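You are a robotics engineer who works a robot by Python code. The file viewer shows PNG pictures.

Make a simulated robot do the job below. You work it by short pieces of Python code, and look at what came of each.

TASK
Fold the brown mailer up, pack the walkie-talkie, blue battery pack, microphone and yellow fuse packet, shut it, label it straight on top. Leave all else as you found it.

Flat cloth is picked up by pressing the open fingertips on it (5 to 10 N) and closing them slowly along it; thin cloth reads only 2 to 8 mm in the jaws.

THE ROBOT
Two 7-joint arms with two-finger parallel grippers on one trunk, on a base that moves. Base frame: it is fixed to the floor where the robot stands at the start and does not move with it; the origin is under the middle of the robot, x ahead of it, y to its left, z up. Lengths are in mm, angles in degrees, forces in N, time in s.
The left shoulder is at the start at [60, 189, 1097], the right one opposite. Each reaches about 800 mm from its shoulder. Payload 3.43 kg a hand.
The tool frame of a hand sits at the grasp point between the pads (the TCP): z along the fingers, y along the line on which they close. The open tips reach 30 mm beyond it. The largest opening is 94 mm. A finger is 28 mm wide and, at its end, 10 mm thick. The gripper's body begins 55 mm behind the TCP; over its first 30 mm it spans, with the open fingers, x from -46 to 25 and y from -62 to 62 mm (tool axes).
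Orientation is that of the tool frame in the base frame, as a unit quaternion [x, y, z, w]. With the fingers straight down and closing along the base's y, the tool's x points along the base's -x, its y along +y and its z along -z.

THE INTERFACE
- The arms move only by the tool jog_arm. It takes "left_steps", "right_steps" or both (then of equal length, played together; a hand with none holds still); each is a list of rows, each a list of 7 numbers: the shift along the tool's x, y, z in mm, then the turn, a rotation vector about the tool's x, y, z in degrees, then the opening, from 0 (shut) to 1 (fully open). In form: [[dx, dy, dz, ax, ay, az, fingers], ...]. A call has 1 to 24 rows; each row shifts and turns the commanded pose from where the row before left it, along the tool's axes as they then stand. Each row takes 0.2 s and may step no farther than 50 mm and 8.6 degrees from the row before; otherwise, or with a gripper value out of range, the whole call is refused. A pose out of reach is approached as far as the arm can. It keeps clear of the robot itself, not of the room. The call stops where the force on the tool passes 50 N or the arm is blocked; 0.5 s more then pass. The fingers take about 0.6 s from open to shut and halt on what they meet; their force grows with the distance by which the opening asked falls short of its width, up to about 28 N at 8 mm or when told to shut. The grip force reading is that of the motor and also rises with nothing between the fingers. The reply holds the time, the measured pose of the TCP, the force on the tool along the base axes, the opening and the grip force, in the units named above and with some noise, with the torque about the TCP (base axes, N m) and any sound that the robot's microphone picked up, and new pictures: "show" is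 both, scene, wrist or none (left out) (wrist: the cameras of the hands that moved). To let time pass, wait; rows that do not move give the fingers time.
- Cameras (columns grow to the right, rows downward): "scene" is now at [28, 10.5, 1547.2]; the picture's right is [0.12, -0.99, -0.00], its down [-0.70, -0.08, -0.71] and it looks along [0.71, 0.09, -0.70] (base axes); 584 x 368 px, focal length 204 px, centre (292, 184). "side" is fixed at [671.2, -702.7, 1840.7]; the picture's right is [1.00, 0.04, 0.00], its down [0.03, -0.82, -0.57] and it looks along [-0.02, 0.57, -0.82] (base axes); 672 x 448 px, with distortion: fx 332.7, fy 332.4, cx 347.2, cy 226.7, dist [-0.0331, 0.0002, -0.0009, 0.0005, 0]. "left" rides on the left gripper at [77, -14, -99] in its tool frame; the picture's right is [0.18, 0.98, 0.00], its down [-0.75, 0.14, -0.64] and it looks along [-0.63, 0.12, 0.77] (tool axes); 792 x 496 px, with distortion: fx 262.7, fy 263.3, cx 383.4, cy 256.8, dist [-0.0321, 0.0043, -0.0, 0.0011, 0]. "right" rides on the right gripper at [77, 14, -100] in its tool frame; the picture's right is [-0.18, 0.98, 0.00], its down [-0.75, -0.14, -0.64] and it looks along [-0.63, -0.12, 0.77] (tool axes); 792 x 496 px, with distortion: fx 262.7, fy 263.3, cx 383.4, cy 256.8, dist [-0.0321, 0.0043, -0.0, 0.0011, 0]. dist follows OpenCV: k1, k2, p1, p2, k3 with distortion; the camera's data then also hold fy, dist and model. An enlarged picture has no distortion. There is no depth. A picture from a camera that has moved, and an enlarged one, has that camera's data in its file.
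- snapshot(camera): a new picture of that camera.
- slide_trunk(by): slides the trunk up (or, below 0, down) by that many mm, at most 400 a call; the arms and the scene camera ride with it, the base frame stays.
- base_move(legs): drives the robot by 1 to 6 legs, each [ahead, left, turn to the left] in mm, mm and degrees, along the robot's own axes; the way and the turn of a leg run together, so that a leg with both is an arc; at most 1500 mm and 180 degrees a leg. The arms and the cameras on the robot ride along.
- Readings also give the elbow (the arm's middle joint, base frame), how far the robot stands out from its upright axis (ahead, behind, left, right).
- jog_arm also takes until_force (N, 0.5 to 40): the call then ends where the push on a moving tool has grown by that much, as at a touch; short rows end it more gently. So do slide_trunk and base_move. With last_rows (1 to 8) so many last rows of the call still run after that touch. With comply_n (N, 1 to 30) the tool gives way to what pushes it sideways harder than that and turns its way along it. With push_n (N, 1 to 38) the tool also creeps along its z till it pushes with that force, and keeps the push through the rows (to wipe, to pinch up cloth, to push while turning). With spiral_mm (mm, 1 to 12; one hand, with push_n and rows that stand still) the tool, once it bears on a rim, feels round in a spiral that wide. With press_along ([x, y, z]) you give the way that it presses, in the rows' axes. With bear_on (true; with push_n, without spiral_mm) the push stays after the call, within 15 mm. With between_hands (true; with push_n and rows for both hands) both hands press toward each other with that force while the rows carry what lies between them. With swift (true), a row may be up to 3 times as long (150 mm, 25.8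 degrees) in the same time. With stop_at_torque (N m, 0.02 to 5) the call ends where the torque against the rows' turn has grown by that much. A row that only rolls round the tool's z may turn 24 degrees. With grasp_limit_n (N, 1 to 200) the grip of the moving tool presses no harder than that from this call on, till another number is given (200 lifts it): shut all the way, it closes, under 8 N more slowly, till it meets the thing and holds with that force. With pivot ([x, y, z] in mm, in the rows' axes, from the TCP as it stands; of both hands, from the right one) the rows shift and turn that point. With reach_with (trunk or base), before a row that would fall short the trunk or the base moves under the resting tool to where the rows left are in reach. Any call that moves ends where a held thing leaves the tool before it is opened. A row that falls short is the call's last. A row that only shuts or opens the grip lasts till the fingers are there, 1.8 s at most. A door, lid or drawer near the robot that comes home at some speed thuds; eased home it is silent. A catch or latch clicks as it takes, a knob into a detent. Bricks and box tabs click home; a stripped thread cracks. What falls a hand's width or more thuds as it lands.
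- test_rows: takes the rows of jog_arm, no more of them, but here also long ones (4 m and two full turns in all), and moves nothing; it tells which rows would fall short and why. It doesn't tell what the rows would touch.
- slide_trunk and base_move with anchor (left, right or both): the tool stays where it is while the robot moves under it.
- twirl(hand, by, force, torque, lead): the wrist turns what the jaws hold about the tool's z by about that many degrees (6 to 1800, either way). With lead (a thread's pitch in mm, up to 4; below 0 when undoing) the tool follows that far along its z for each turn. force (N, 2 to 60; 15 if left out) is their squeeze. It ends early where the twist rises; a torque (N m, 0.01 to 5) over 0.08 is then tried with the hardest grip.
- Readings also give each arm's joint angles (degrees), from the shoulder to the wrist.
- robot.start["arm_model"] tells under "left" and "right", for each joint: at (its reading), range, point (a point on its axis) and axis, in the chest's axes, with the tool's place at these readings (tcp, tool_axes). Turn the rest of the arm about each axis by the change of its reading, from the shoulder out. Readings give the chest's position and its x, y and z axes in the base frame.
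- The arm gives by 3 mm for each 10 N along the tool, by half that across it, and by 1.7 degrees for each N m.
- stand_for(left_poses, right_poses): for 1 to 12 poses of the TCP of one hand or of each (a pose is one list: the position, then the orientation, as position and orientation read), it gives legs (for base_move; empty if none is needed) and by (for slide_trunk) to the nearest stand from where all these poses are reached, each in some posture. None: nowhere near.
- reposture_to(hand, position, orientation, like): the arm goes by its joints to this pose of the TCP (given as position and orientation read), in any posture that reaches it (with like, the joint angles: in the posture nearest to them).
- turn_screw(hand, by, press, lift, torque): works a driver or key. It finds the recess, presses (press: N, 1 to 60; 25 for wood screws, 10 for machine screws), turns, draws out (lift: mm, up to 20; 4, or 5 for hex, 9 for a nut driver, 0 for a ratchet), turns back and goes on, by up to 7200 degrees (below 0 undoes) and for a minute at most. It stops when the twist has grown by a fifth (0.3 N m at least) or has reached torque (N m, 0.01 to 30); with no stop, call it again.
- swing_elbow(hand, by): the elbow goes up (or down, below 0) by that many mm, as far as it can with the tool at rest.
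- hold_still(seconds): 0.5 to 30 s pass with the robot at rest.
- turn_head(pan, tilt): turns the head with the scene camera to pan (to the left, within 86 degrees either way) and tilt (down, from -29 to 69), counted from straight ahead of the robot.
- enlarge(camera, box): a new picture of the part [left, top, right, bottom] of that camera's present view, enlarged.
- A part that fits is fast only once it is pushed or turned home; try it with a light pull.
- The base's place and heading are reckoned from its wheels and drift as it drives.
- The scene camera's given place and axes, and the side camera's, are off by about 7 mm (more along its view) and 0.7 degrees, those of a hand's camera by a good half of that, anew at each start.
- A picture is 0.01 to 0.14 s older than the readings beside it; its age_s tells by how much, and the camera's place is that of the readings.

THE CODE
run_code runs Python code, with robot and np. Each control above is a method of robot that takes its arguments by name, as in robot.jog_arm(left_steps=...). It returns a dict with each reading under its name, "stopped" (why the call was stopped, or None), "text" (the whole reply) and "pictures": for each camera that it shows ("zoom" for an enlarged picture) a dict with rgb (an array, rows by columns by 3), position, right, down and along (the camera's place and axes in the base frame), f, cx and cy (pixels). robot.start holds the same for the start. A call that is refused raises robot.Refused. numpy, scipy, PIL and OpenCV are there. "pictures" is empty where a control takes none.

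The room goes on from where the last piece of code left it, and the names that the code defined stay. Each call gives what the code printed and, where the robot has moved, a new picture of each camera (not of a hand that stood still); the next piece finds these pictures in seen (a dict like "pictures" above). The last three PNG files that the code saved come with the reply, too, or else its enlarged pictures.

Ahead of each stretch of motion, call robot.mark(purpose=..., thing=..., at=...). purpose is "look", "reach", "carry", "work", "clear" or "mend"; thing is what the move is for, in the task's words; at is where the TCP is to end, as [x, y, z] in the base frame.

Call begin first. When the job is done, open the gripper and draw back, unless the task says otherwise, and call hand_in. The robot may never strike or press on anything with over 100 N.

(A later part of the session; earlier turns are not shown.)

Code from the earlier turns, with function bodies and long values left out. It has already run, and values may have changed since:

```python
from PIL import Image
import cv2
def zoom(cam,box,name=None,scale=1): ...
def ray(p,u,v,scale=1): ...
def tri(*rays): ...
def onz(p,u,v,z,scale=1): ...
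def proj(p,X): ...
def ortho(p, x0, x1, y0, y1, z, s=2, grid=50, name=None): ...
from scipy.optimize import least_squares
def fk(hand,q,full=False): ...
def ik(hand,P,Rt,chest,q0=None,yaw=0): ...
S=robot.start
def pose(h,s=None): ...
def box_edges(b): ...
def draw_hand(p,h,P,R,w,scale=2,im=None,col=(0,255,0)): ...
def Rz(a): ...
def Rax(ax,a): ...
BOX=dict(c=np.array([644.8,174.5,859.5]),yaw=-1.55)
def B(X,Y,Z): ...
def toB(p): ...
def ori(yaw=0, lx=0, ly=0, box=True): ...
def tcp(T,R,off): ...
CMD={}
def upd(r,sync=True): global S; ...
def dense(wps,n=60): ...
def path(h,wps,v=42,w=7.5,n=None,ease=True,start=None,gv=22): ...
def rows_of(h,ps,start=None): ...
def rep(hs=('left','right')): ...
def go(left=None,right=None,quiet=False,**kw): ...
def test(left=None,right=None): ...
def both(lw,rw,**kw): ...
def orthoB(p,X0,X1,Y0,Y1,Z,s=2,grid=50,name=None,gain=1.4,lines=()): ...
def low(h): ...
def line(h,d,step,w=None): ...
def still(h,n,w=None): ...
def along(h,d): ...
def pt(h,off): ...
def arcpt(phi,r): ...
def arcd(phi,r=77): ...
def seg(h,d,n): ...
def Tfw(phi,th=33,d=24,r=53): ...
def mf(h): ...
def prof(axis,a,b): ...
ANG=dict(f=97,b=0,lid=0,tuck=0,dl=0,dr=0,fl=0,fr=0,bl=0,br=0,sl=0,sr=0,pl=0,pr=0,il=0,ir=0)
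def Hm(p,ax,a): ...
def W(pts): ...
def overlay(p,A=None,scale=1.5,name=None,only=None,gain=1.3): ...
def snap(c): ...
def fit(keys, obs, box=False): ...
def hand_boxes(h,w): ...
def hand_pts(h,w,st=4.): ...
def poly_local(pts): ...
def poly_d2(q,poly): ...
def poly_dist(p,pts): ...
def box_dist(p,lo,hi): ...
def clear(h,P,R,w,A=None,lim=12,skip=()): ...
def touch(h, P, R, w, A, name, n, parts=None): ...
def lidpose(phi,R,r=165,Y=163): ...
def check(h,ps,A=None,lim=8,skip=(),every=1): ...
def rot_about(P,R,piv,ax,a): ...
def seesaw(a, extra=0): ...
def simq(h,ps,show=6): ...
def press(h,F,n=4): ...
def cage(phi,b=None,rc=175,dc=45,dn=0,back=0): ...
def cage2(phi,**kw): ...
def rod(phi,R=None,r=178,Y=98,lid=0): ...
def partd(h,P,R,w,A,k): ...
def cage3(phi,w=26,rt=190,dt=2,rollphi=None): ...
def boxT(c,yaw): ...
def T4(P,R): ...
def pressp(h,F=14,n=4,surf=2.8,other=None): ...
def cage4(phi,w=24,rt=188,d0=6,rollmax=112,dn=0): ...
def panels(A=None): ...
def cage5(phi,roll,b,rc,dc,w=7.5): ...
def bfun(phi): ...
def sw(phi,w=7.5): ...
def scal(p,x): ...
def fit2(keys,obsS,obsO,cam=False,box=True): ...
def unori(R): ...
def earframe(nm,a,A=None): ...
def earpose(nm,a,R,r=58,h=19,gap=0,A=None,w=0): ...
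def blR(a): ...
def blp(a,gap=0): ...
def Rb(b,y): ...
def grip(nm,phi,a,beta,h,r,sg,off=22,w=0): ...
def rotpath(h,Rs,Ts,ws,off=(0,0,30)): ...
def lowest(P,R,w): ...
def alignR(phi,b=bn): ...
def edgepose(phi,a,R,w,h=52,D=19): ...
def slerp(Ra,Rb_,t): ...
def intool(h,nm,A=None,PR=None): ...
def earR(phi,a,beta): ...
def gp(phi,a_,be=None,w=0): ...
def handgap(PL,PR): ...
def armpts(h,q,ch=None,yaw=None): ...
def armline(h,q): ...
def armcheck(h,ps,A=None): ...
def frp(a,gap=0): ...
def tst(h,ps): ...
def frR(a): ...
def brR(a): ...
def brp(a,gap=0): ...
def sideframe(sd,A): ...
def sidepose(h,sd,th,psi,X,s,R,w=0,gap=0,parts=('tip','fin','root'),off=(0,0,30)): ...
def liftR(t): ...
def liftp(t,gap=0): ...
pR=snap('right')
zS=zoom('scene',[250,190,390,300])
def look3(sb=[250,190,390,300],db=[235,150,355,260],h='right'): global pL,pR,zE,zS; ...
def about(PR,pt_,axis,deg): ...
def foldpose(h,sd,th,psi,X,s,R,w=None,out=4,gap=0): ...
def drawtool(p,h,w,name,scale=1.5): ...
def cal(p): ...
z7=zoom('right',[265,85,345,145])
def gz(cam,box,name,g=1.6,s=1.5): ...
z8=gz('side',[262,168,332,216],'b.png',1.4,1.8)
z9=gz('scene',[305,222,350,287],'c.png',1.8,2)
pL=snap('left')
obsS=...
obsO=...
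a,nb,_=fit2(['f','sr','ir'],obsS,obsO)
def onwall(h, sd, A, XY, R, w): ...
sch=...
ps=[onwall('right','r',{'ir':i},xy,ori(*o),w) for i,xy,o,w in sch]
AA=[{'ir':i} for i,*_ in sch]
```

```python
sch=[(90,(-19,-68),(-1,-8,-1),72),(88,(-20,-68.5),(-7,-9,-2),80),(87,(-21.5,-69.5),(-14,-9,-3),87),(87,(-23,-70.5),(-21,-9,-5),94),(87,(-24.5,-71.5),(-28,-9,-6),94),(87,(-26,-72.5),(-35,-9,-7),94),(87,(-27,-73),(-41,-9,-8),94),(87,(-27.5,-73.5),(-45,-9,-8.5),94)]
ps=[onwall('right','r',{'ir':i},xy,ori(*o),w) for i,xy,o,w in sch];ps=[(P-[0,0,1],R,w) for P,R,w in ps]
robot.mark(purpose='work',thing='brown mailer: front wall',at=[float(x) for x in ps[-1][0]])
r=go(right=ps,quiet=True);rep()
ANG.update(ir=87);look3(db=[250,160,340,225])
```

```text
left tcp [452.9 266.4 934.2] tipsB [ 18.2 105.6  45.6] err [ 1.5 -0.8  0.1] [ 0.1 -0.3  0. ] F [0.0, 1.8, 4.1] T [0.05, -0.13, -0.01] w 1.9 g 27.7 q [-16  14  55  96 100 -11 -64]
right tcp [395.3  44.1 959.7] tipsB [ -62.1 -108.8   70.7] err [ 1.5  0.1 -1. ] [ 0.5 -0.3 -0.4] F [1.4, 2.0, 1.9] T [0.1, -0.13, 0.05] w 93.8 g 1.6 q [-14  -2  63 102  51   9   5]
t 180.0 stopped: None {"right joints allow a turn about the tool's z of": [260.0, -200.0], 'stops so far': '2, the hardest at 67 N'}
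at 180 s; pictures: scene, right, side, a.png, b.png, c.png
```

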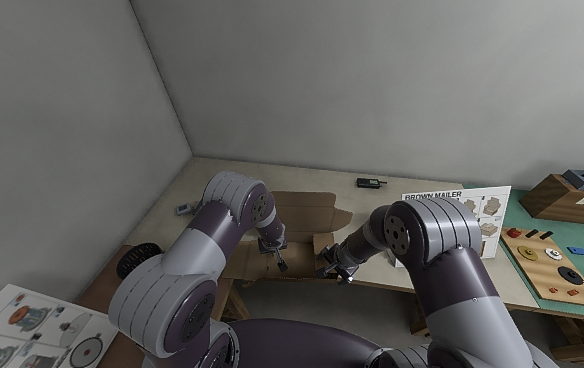

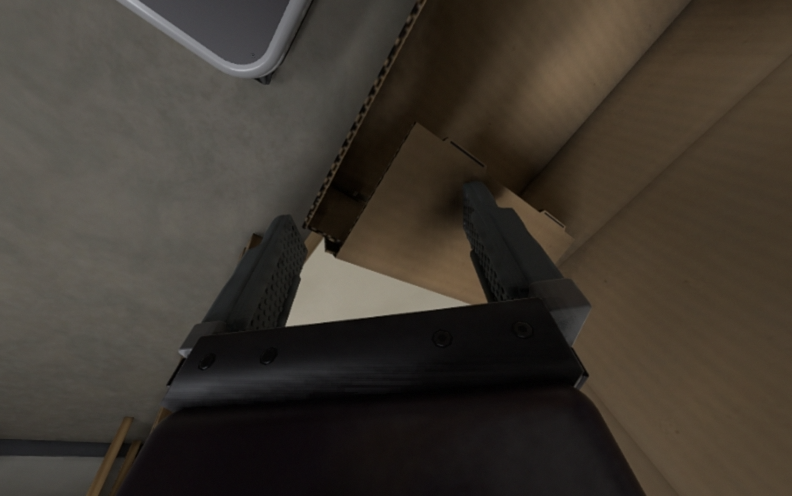

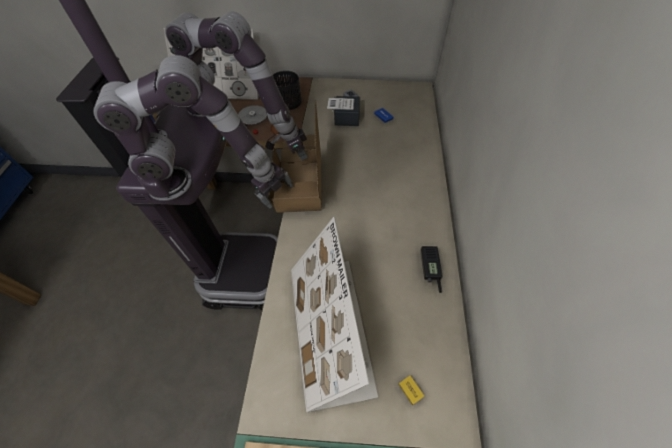

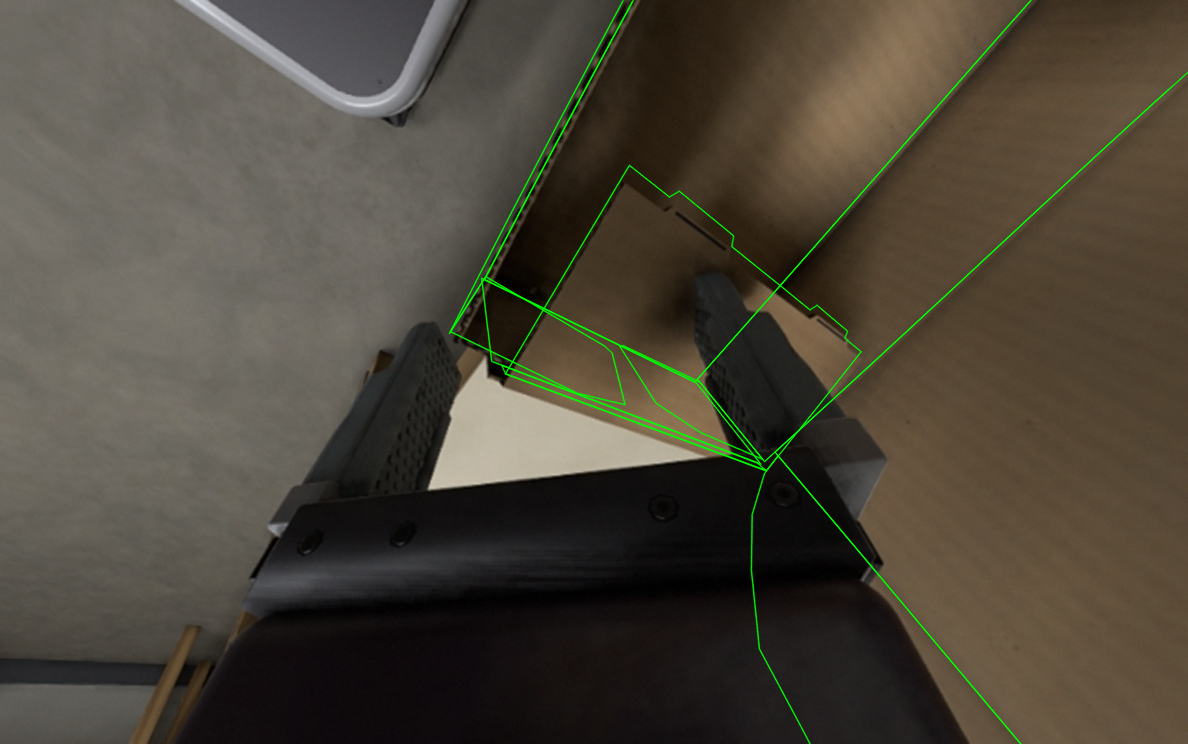

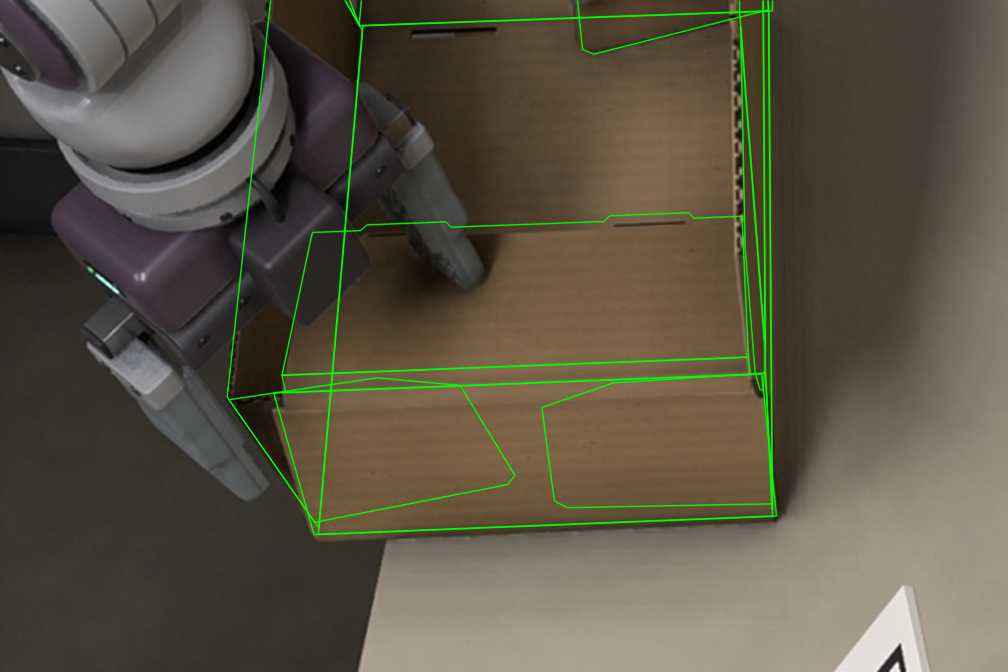

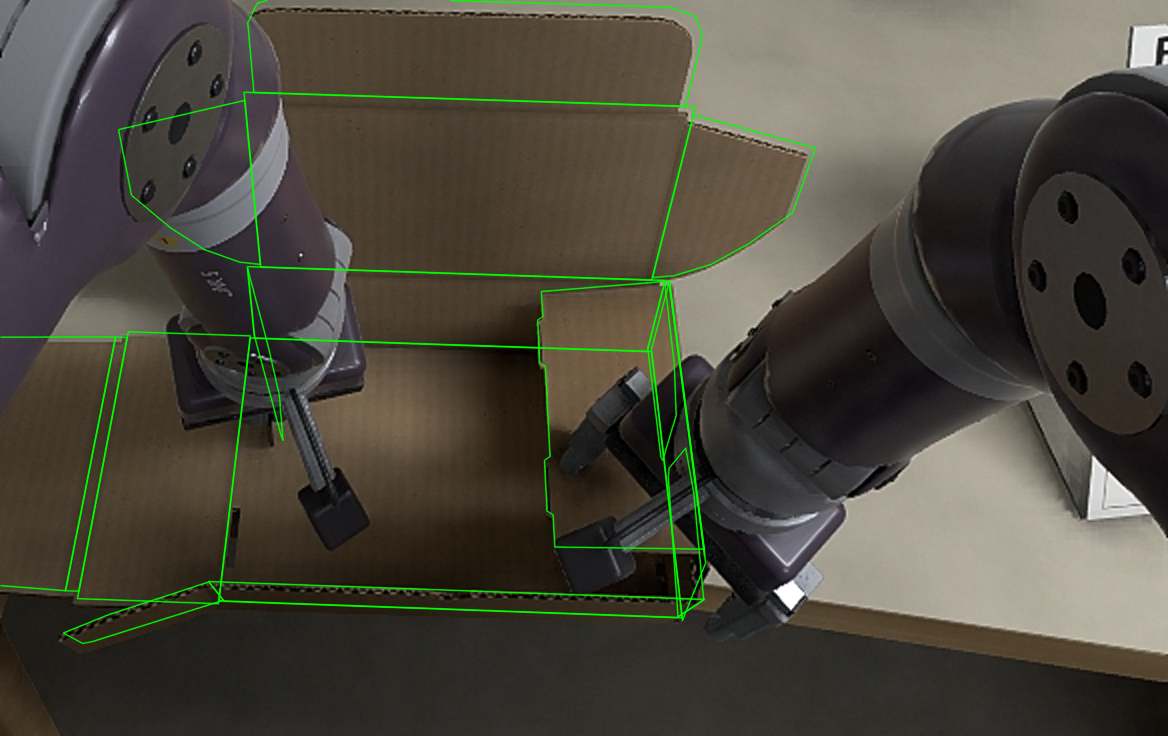

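```python
print(toB(onz(cal(pR),452,338,859.8+75.5,1.5)),(onz(cal(pR),452,338,859.8+75.5,1.5)-pose('right')[0])@pose('right')[1])
def diag(p,i,s,R,sq=1.5,xk=-5):
    o,e,n=sideframe('r',{'sr':90,'pr':p,'ir':i});Ct=o+s*e-1.4*n;Rl=Rz(-BOX['yaw'])@R
    def hand(x): return np.array([x[0],Ct[1],Ct[2]])-Rl@[-13,x[1]/2,30]
    def f(x):
        P=hand(x);zt=(P+Rl@[0,-x[1]/2,30])[2];K=(np.array([[-83,-130,zt+1],[-83,-130,min(80,zt+22)],[-83,-130,80]])-P)@Rl
        return [K[0,0]-xk,min(K[0,1],K[1,1]-2*(zt+22<80),K[2,1]-2*(zt+22<80))+x[1]/2+sq]
    x=least_squares(f,[-20,70]).x
    return B(*hand(x)),R,x[1]
sch=[(11,87,45,(-48,-9,-8)),(12,93,45,(-48,-8,-7)),(20,94,46,(-48,-7,-5.5)),(28,94,47,(-48,-5.5,-4)),(36,94,48,(-48,-4,-3)),(46,94,50,(-48,-2.5,-1.5)),(56,94,52,(-48,-1,0)),(66,94,54,(-48,0,1)),(75,93,55,(-48,1,1.5)),(83,91,56,(-48,1,2)),(90,90,56,(-48,1,2))]
DG=[diag(p,i,s,ori(*o)) for p,i,s,o in sch];AA=[{'sr':90,'pr':p,'ir':i,'f':88} for p,i,*_ in sch]
for p,A in zip(DG,AA): print(toB(p[0]+p[1]@[0,p[2]/2+5,30]),toB(p[0]+p[1]@[0,-p[2]/2,30]),round(p[2],1),clear('right',*p,A,lim=6))
simq('right',DG,6);armcheck('right',DG,AA);print(tst('right',DG));print(pt('right',(0,52,30)))
```

```text
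[ -97.9 -127.5   75.5] [ 11.3 -36.7  16.6]
[-21.8 -69.4  83.5] [ -85.  -125.1   65.6] 81.1 {'ir': (-0.1, 'tip+'), 'f': (-0.5, 'tip-'), 'fr': (-0.5, 'tip-'), 'sr': (-0.4, 'tip-'), 'pr': (3.9, 'tip-')}
[-23.  -70.2  77.9] [ -85.  -125.1   62.4] 79.3 {'ir': (-0.2, 'tip+'), 'f': (-0.5, 'tip-'), 'fr': (-0.5, 'tip-'), 'sr': (-0.4, 'tip-'), 'pr': (4.2, 'tip-')}
[-23.7 -70.4  70.3] [ -85.1 -125.2   57.4] 78.2 {'ir': (-0.3, 'tip+'), 'f': (-0.4, 'tip-'), 'fr': (-0.4, 'tip-'), 'sr': (-0.4, 'tip-'), 'pr': (4.4, 'fin-')}
[-25.1 -71.5  63.3] [ -85.1 -125.2   53.8] 76.1 {'ir': (-0.4, 'tip+'), 'f': (-0.3, 'tip-'), 'fr': (-0.3, 'tip-'), 'sr': (-0.3, 'tip-'), 'pr': (4.0, 'fin-')}
[-27.6 -73.5  56.6] [ -85.3 -125.3   49.9] 72.9 {'ir': (-0.5, 'tip+'), 'f': (-0.0, 'tip-'), 'fr': (-0.0, 'tip-'), 'sr': (-0.2, 'tip-'), 'pr': (3.8, 'fin-')}
[-31.5 -77.   47.9] [ -85.9 -125.9   44.3] 68.2 {'ir': (-0.6, 'tip+'), 'f': (0.9, 'tip-'), 'fr': (0.9, 'tip-'), 'sr': (0.4, 'tip-'), 'pr': (4.0, 'fin-')}
[-37.3 -82.2  39.8] [ -86.5 -126.4   38.9] 61.2 {'ir': (-0.6, 'tip+'), 'f': (1.4, 'fin-'), 'fr': (1.4, 'fin-'), 'sr': (0.9, 'fin-'), 'pr': (3.5, 'fin-')}
[-44.9 -89.   32.6] [ -87.1 -127.    33.2] 51.9 {'ir': (-0.7, 'tip+'), 'f': (1.3, 'fin-'), 'fr': (1.3, 'fin-'), 'sr': (0.7, 'fin-'), 'pr': (3.2, 'fin-')}
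[-52.2 -95.5  28.2] [ -87.9 -127.7   29.6] 43.0 {'ir': (-0.7, 'tip+'), 'f': (1.4, 'fin-'), 'fr': (1.4, 'fin-'), 'sr': (0.8, 'fin-'), 'pr': (3.1, 'fin-')}
[ -58.1 -100.9   25. ] [ -88.2 -127.9   26.5] 35.4 {'ir': (-0.7, 'tip+'), 'f': (1.3, 'fin-'), 'fr': (1.3, 'fin-'), 'sr': (0.6, 'fin-'), 'pr': (3.2, 'fin-')}
[ -64.5 -106.7   23.6] [ -88.2 -128.    24.8] 26.8 {'f': (1.2, 'fin-'), 'fr': (1.4, 'fin-'), 'ir': (-0.7, 'tip+'), 'pr': (1.9, 'fin+'), 'sr': (0.6, 'fin-')}
    0 [-16   5  54 105  49   8  11   0]
    2 [-18  15  43 110  45   5  16   0]
    4 [-19  30  23 120  37   3  25   0]
    6 [-20  41  10 125  -4   4  67   0]
    8 [-20  40  14 122 -13   5  76   0]
    10 [-20  37  21 119 -21   5  83   0]
    max step [ 1.  11.5 17.6  8.9 31.7  1.9 32.1] max err 0.0
  arm to sign, lid, other arm; hand gap [256. 105.  80.  50.] [10  8  7  6]
every row is in reach
[-25.6 -73.6  82.3]
at 180 s; pictures: scene, side
```

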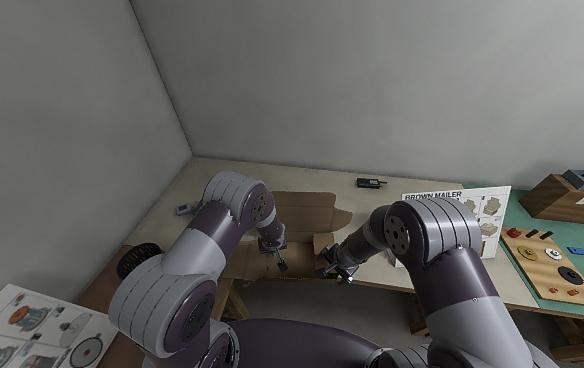

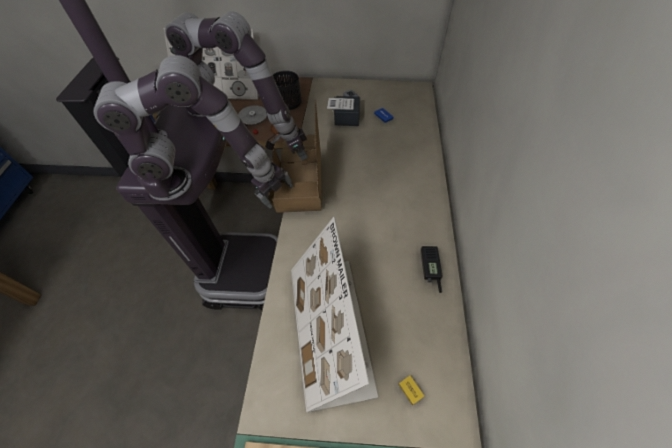

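```python
P0_,R0_,w0_=(*CMD['right'],94)
mid=(0.5*(P0_+DG[0][0]),slerp(R0_,DG[0][1],0.7),87.5)
robot.mark(purpose='work',thing='brown mailer: front wall',at=[float(x) for x in DG[0][0]])
r=go(right=[mid,(DG[0][0],DG[0][1],80)],quiet=True);rep(['right'])
robot.mark(purpose='work',thing='brown mailer: right inner wall',at=[float(x) for x in DG[3][0]])
r=go(right=[(DG[1][0],DG[1][1],80),(DG[2][0],DG[2][1],76.5),(DG[3][0],DG[3][1],76.5)],quiet=True,until_force=14);rep()
ANG.update(f=88,sr=90,pr=28,ir=94);look3(db=[250,160,340,225])
```

```text
right tcp [400.8  53.8 962.1] tipsB [ -56.1 -100.1   73. ] err [-0.7 -1.3 -1.1] [0.  0.1 0. ] F [-4.2, -4.8, 3.2] T [-0.24, 0.11, 0.14] w 81.4 g 3.5 q [-16   5  54 105  49   8  11]
t 180.7 stopped: None {"right joints allow a turn about the tool's z of": [250.0, -210.0], 'stops so far': '2, the hardest at 67 N'}
left tcp [454.1 266.1 933.5] tipsB [ 19.4 105.3  45. ] err [ 2.7 -1.1 -0.6] [ 0.2 -0.4  0.4] F [2.3, 2.4, 0.0] T [-0.02, 0.0, 0.09] w 1.9 g 28.1 q [-16  14  56  96 100 -11 -64]
right tcp [400.7  54.6 958.4] tipsB [ -56.9 -100.3   69. ] err [0. 0. 0.] [0. 0. 0.] F [-2.2, -2.6, -0.7] T [-0.01, -0.06, 0.06] w 77.7 g 1.7 q [-18  13  44 110  45   6  17]
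t 181.8 stopped: stopped in row 3 (right hand): the force on the tool changed by as much as was asked; the commanded pose now lies on the row's line, as far along as the tool got {"right joints allow a turn about the tool's z of": [250.0, -220.0], 'stops so far': '2, the hardest at 67 N', 'stopped in row 3 (right hand)': "the force on the tool changed by as much as was asked; the commanded pose now lies on the row's line, as far along as the tool got"}
at 182 s; pictures: scene, right, side, a.png, b.png, c.png
```

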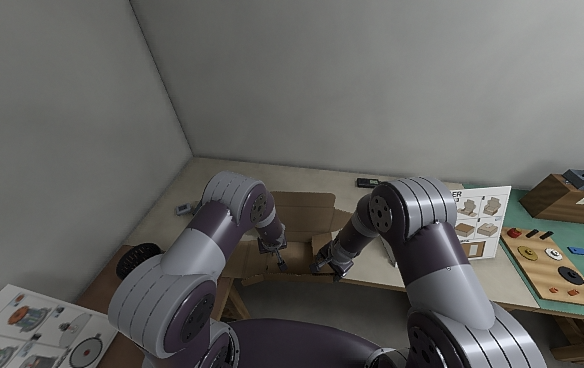

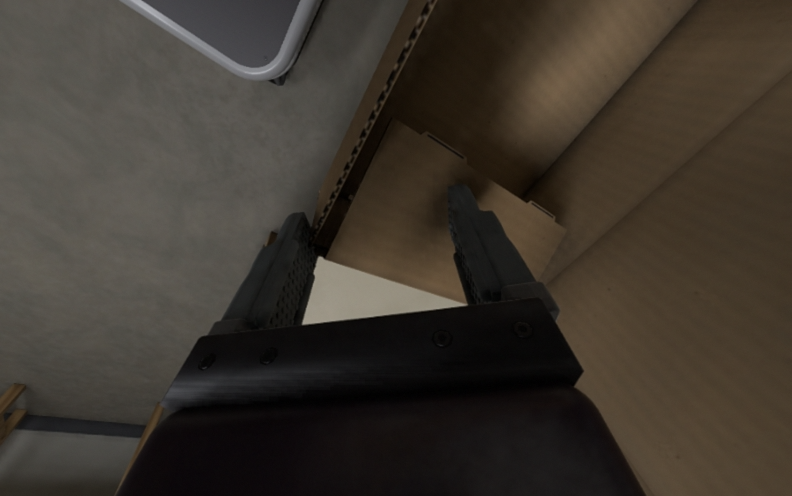

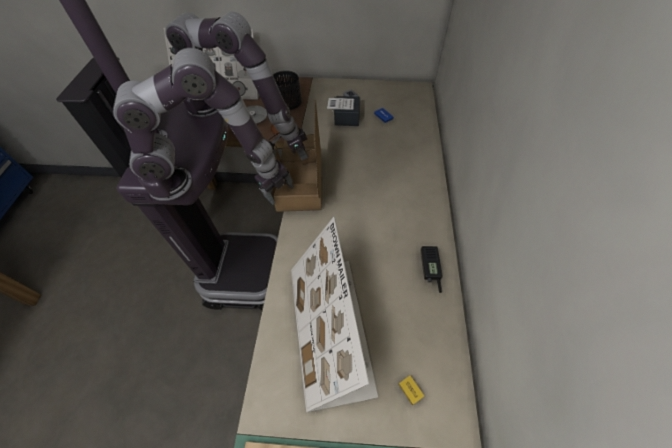

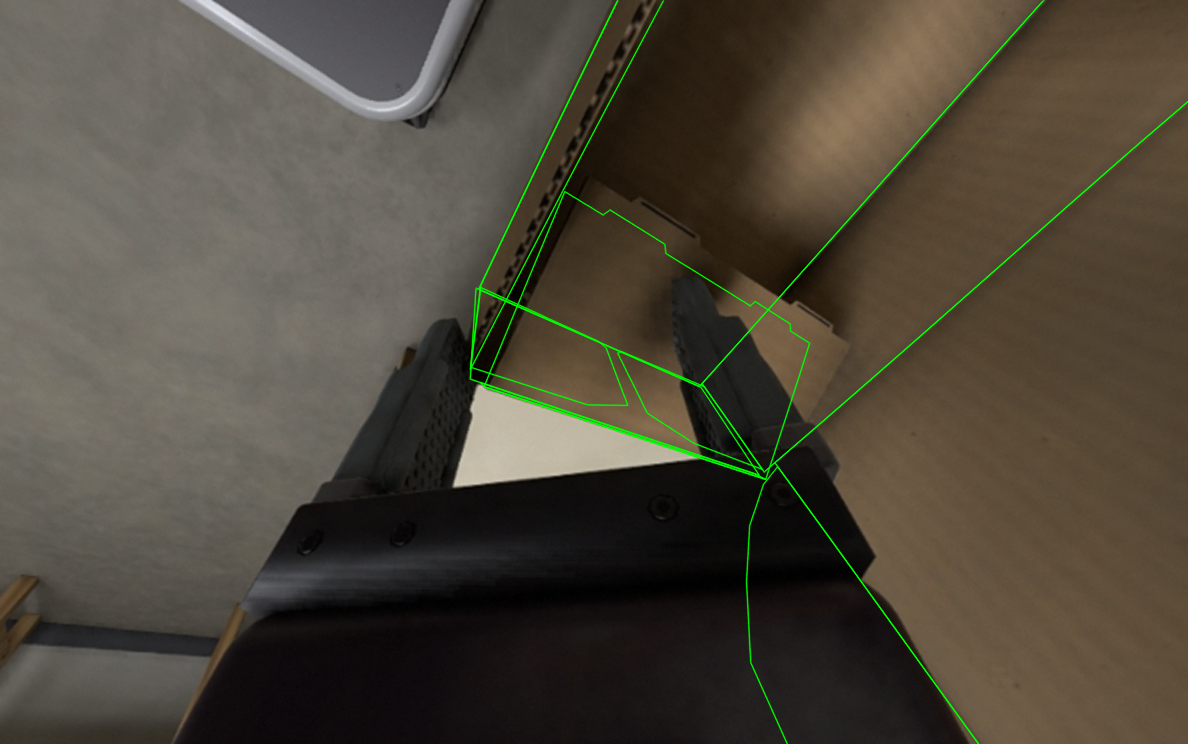

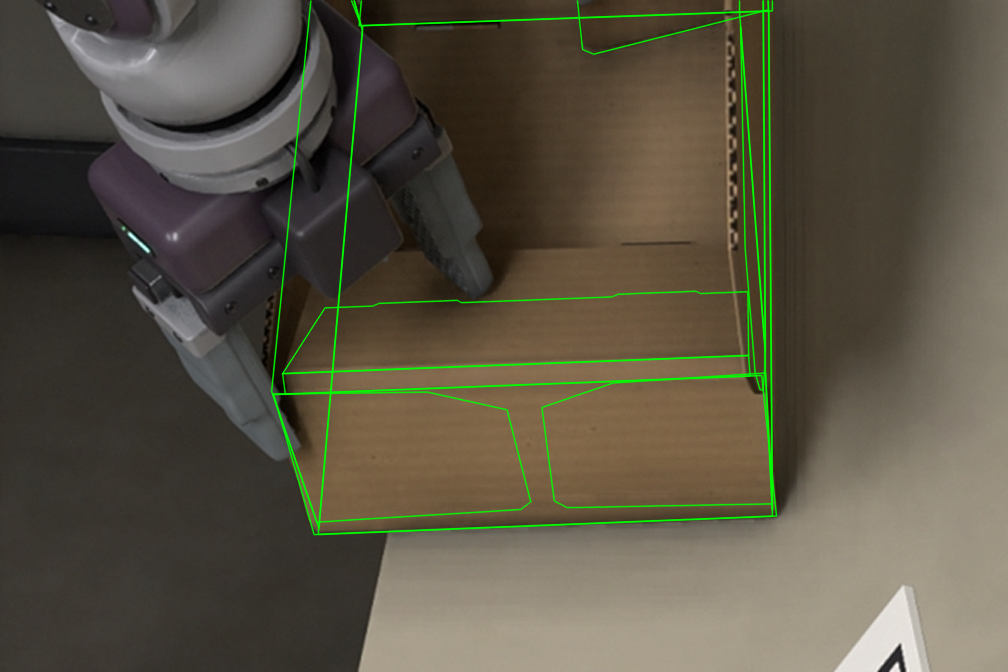

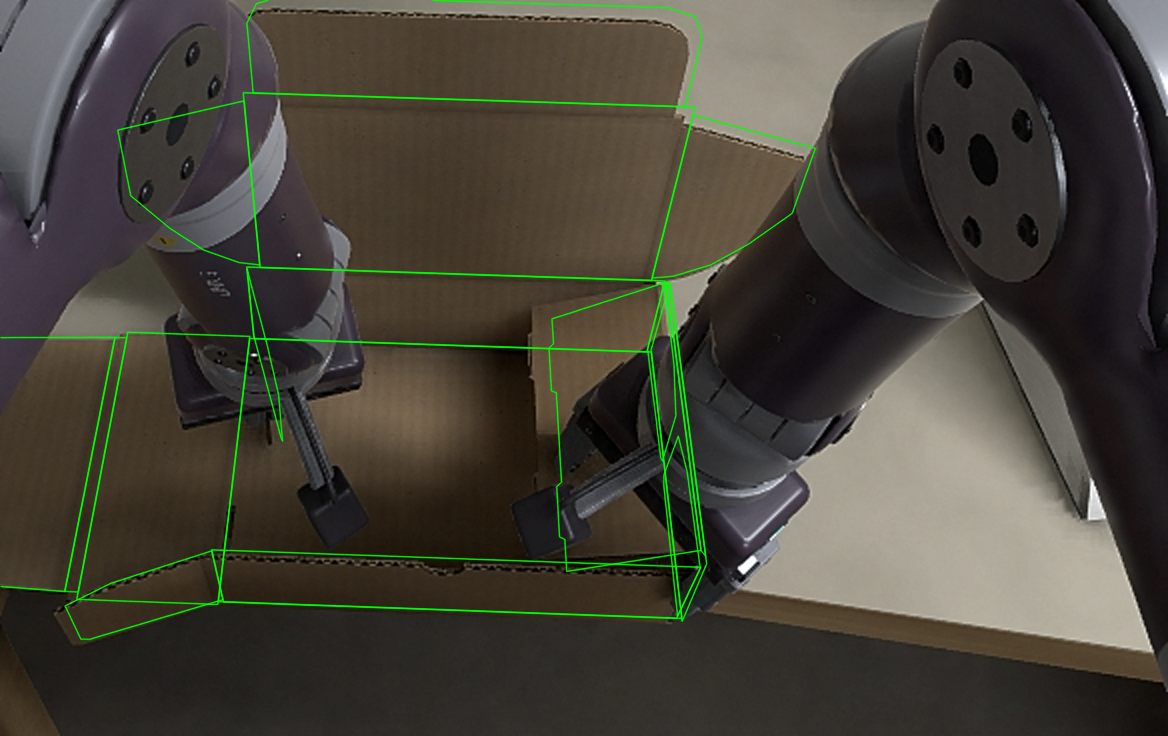

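```python
CMD['left']=pose('left');print(r['text'][-600:])
z7=gz('right',[280,205,370,285],'a.png',2.2);z8=gz('side',[268,180,332,216],'b.png',1.4,1.8)
print(pt('right',(-13,38.8,30)),pt('right',(0,-38.8,30)))
```

```text
43.9, 110.4, 44.8, 6.1, 16.6]
right_elbow: [286.7, 0.6, 1416.1]
right joints allow a turn about the tool's z of: [250.0, -220.0]
trunk travel left (down, up): [-777.0, 213.0]
robot x, y, heading: [48.0, 135.8, -0.3]
stands out: [437.0, 248.0, 269.0, 271.0]
chest position: [49.2, 134.2, 1204.4]
chest axes: [[1.0, -0.0018, -0.0013], [0.0018, 1.0, 0.0], [0.0013, 0.0, 1.0]]
head pan, tilt: [6.9, 44.5]
stops so far: 2, the hardest at 67 N
stopped in row 3 (right hand): the force on the tool changed by as much as was asked; the commanded pose now lies on the row's line, as far along as the tool got
[-19.7 -84.7  75.4] [ -85.6 -125.7   62.7]
at 182 s; pictures: a.png, b.png
```

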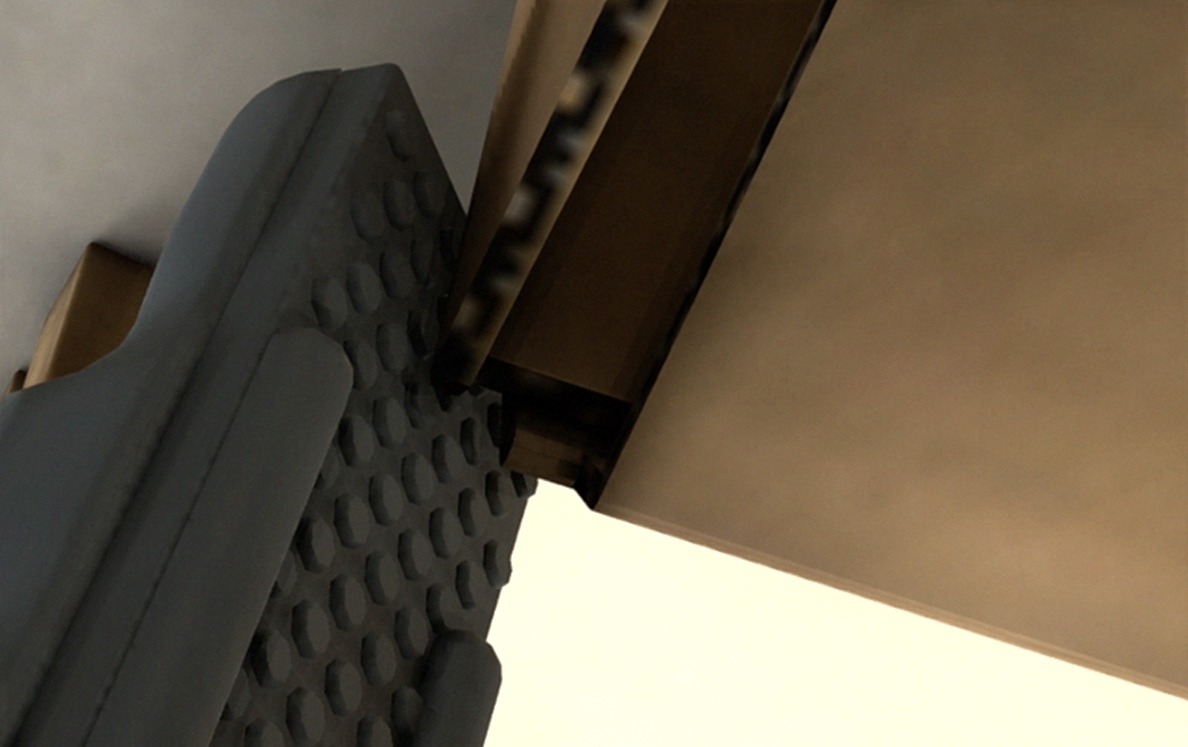

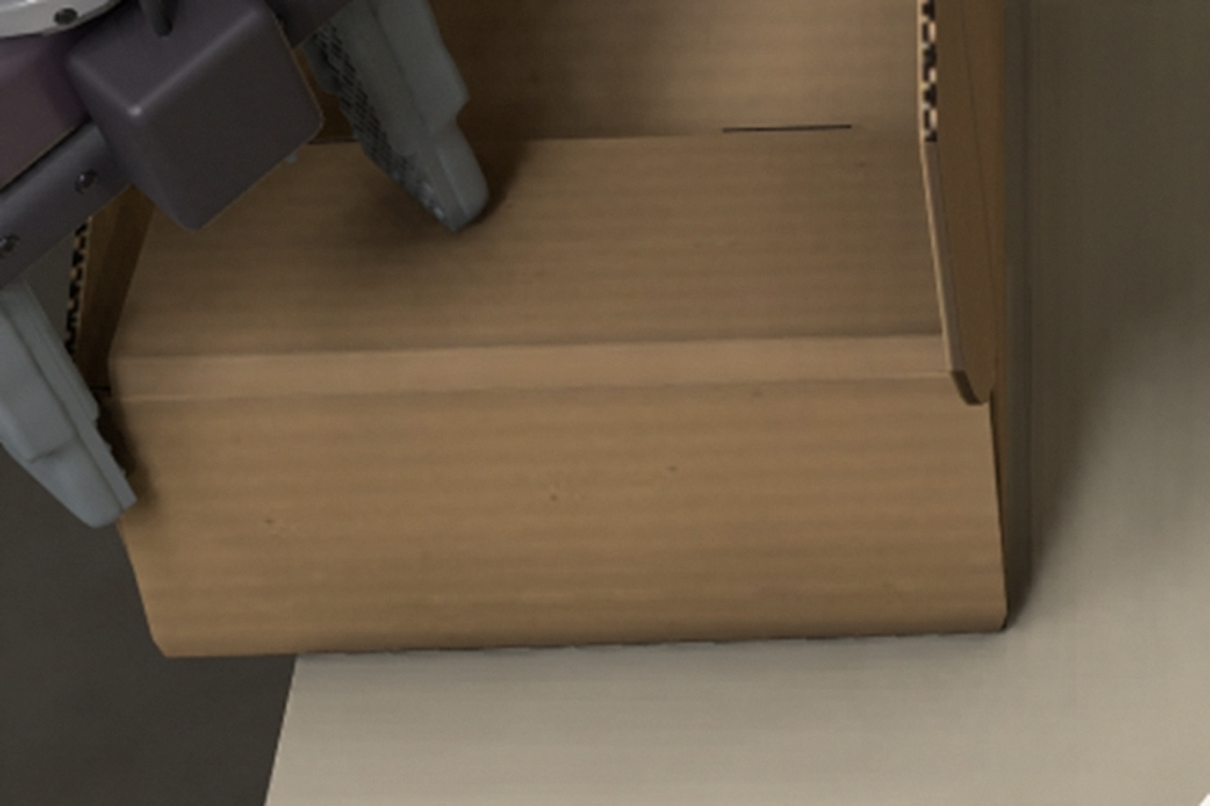

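```python
DG=[diag(p,i,s,ori(*o),sq=0.5) for p,i,s,o in sch]
r=go(right=[(DG[2][0],DG[2][1],76.5),(DG[3][0],DG[3][1],76.5),(DG[4][0],DG[4][1],73),(DG[4][0],DG[4][1],73),(DG[4][0],DG[4][1],73)],quiet=True);rep()
print(pt('right',(-13,S['right_gripper_width']/2,30)),toB(DG[4][0]+DG[4][1]@[-13,36.5,30]))
ANG.update(f=86,sr=90,pr=50,ir=80);look3(db=[250,160,340,225])
```

```text
left tcp [454.2 267.9 933. ] tipsB [ 19.6 107.1  44.5] err [ 0.1  1.8 -0.5] [0. 0. 0.] F [0.4, 2.1, -0.1] T [-0.01, -0.02, 0.12] w 1.9 g 27.8 q [-16  14  56  96 100 -11 -64]
right tcp [403.8  54.5 943.2] tipsB [ -55.7 -102.4   53.5] err [ 3.1 -0.5  0.5] [-0.3  0.2 -0.1] F [-1.1, -2.3, 4.6] T [-0.05, 0.04, 0.05] w 73.7 g 2.9 q [-19  33  18 122  35   3  28]
t 182.8 stopped: None {'left_mean force': [0.13, 1.79, 0.94], 'right_mean force': [-1.3, -1.21, 4.11], "right joints allow a turn about the tool's z of": [220.0, -230.0], 'stops so far': '2, the hardest at 67 N'}
[-19.6 -87.6  56.6] [-22.9 -86.8  56.2]
at 183 s; pictures: scene, right, side, a.png, b.png, c.png
```

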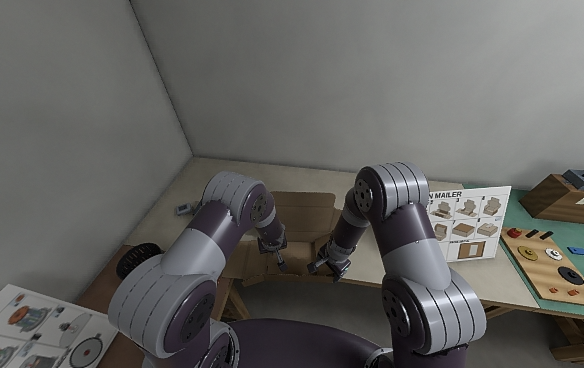

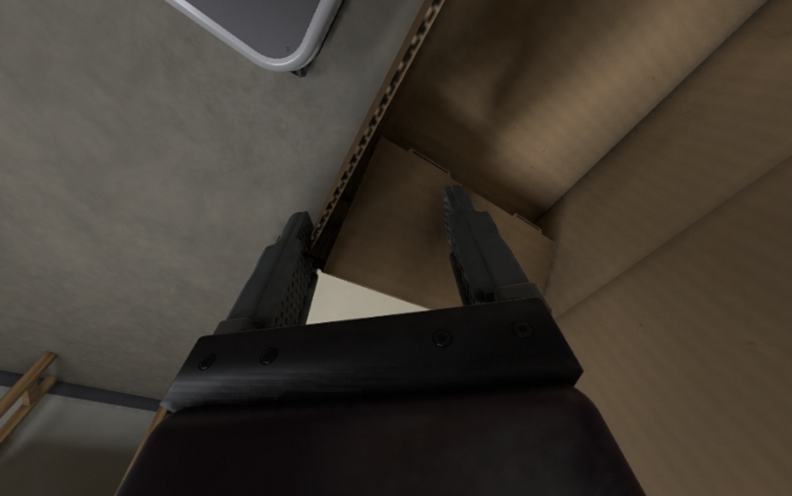

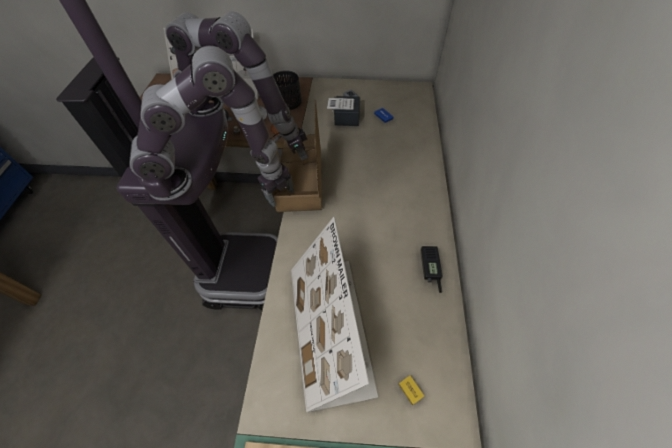

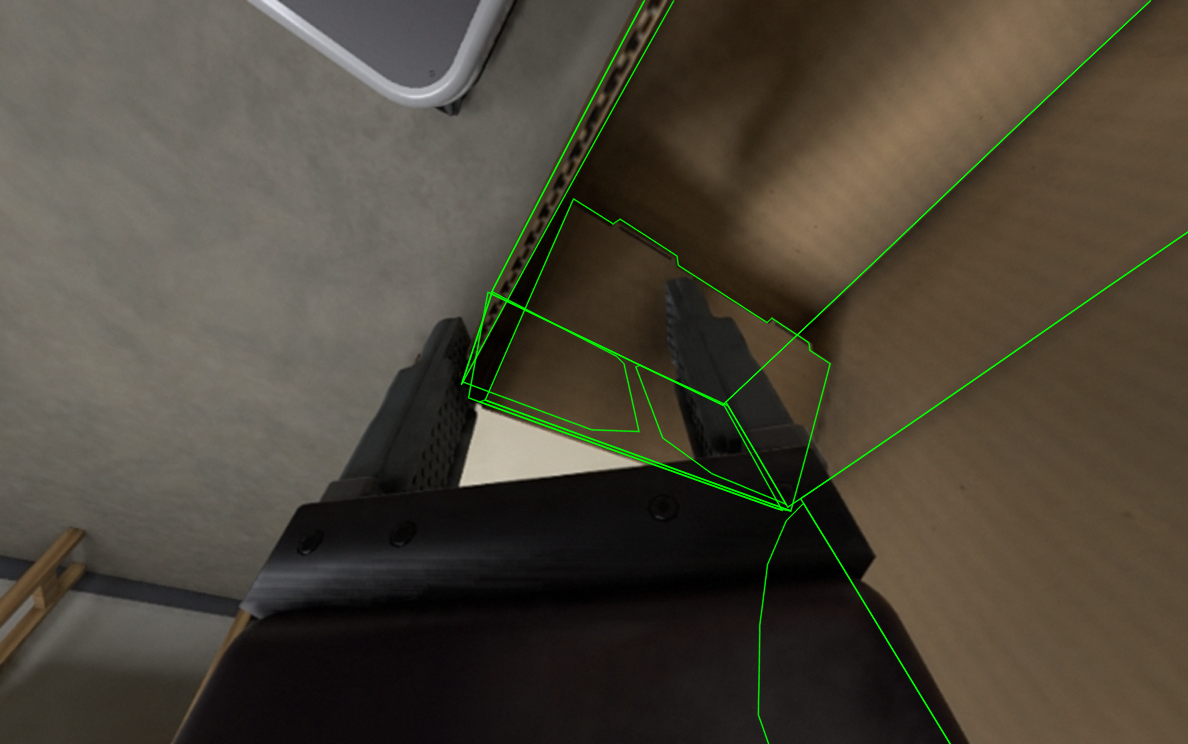

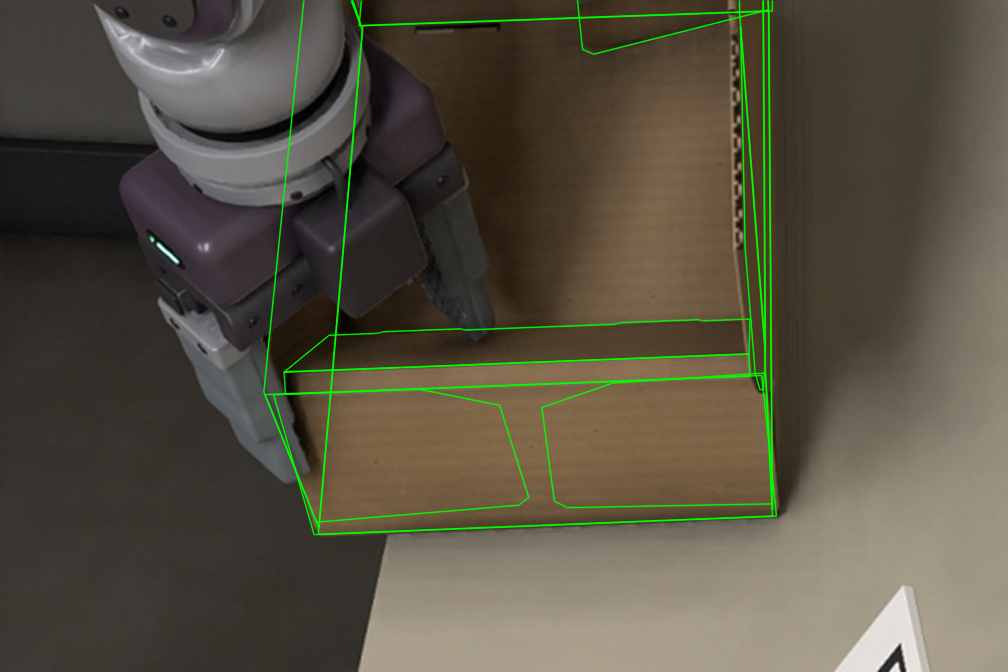

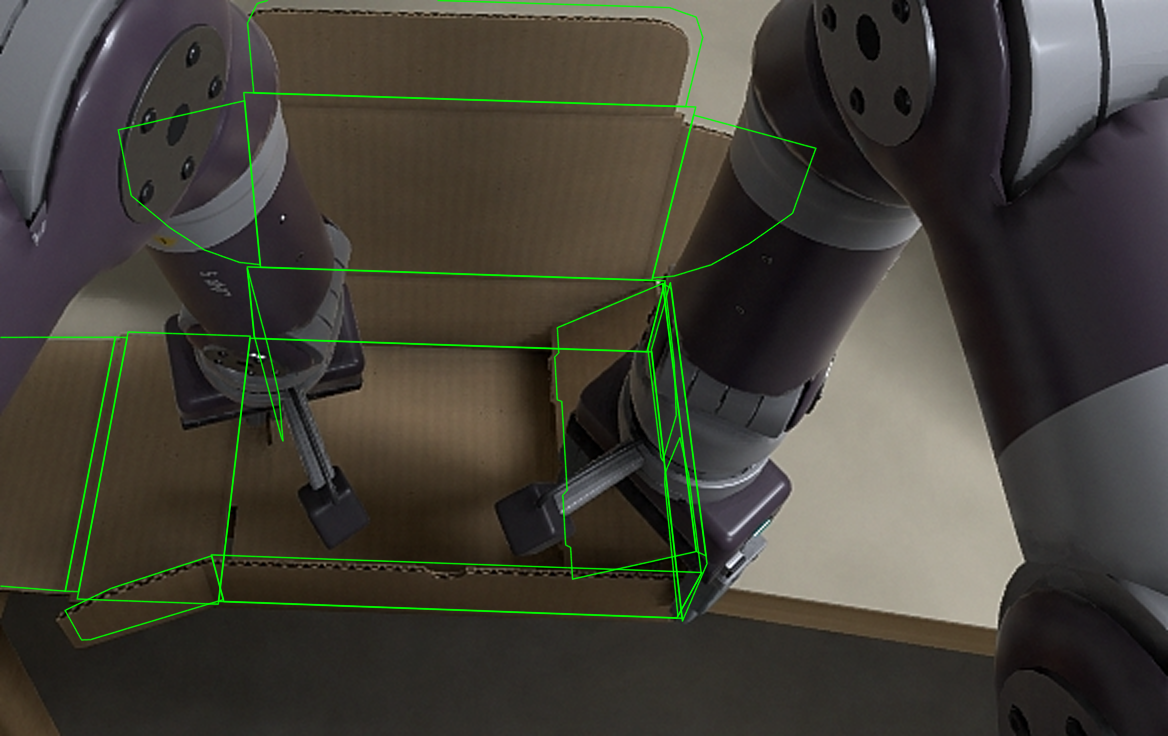

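```python
sch2=[(60,80,50,(-48,-2.5,-1.5)),(68,82,52,(-48,-1,0)),(75,84,54,(-48,0,1)),(81,86,55,(-48,1,1.5)),(84,87,56,(-48,1,2))]
D2=[diag(p,i,s,ori(*o),sq=0.5) for p,i,s,o in sch2];print([round(p[2],1) for p in D2])
D2=[(P-[1.5,0,0],R,w-1) for P,R,w in D2]
robot.mark(purpose='work',thing='brown mailer: right inner wall',at=[float(x) for x in D2[-1][0]])
r=go(right=D2+D2[-1:]*2,quiet=True);rep()
ANG.update(pr=84,ir=87);look3(db=[250,160,340,225]);z7=gz('right',[280,130,500,330],'b.png',2.2)
```

```text
[np.float64(70.9), np.float64(63.3), np.float64(54.8), np.float64(45.7), np.float64(40.8)]
left tcp [453.4 267.1 934.4] tipsB [ 18.8 106.3  45.9] err [-0.7  1.   0.9] [ 0.1  0.  -0.4] F [-1.3, -3.2, 0.4] T [-0.03, 0.03, -0.14] w 1.9 g 27.6 q [-16  14  56  96 100 -11 -64]
right tcp [390.3  44.  918.6] tipsB [ -72.5 -114.1   28.8] err [2.6 1.  2.6] [-0.1 -0.1  0.5] F [1.7, 2.0, 1.3] T [0.18, 0.01, 0.13] w 39.9 g 2.5 q [-20  32  29 113 -14   8  76]
t 185.4 stopped: None {'left_mean force': [-1.34, -1.57, 0.2], 'right_mean force': [0.41, 1.66, 2.55], "right joints allow a turn about the tool's z of": [100.0, -270.0], 'stops so far': '2, the hardest at 67 N'}
at 185 s; pictures: scene, right, side, a.png, c.png, b.png
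```

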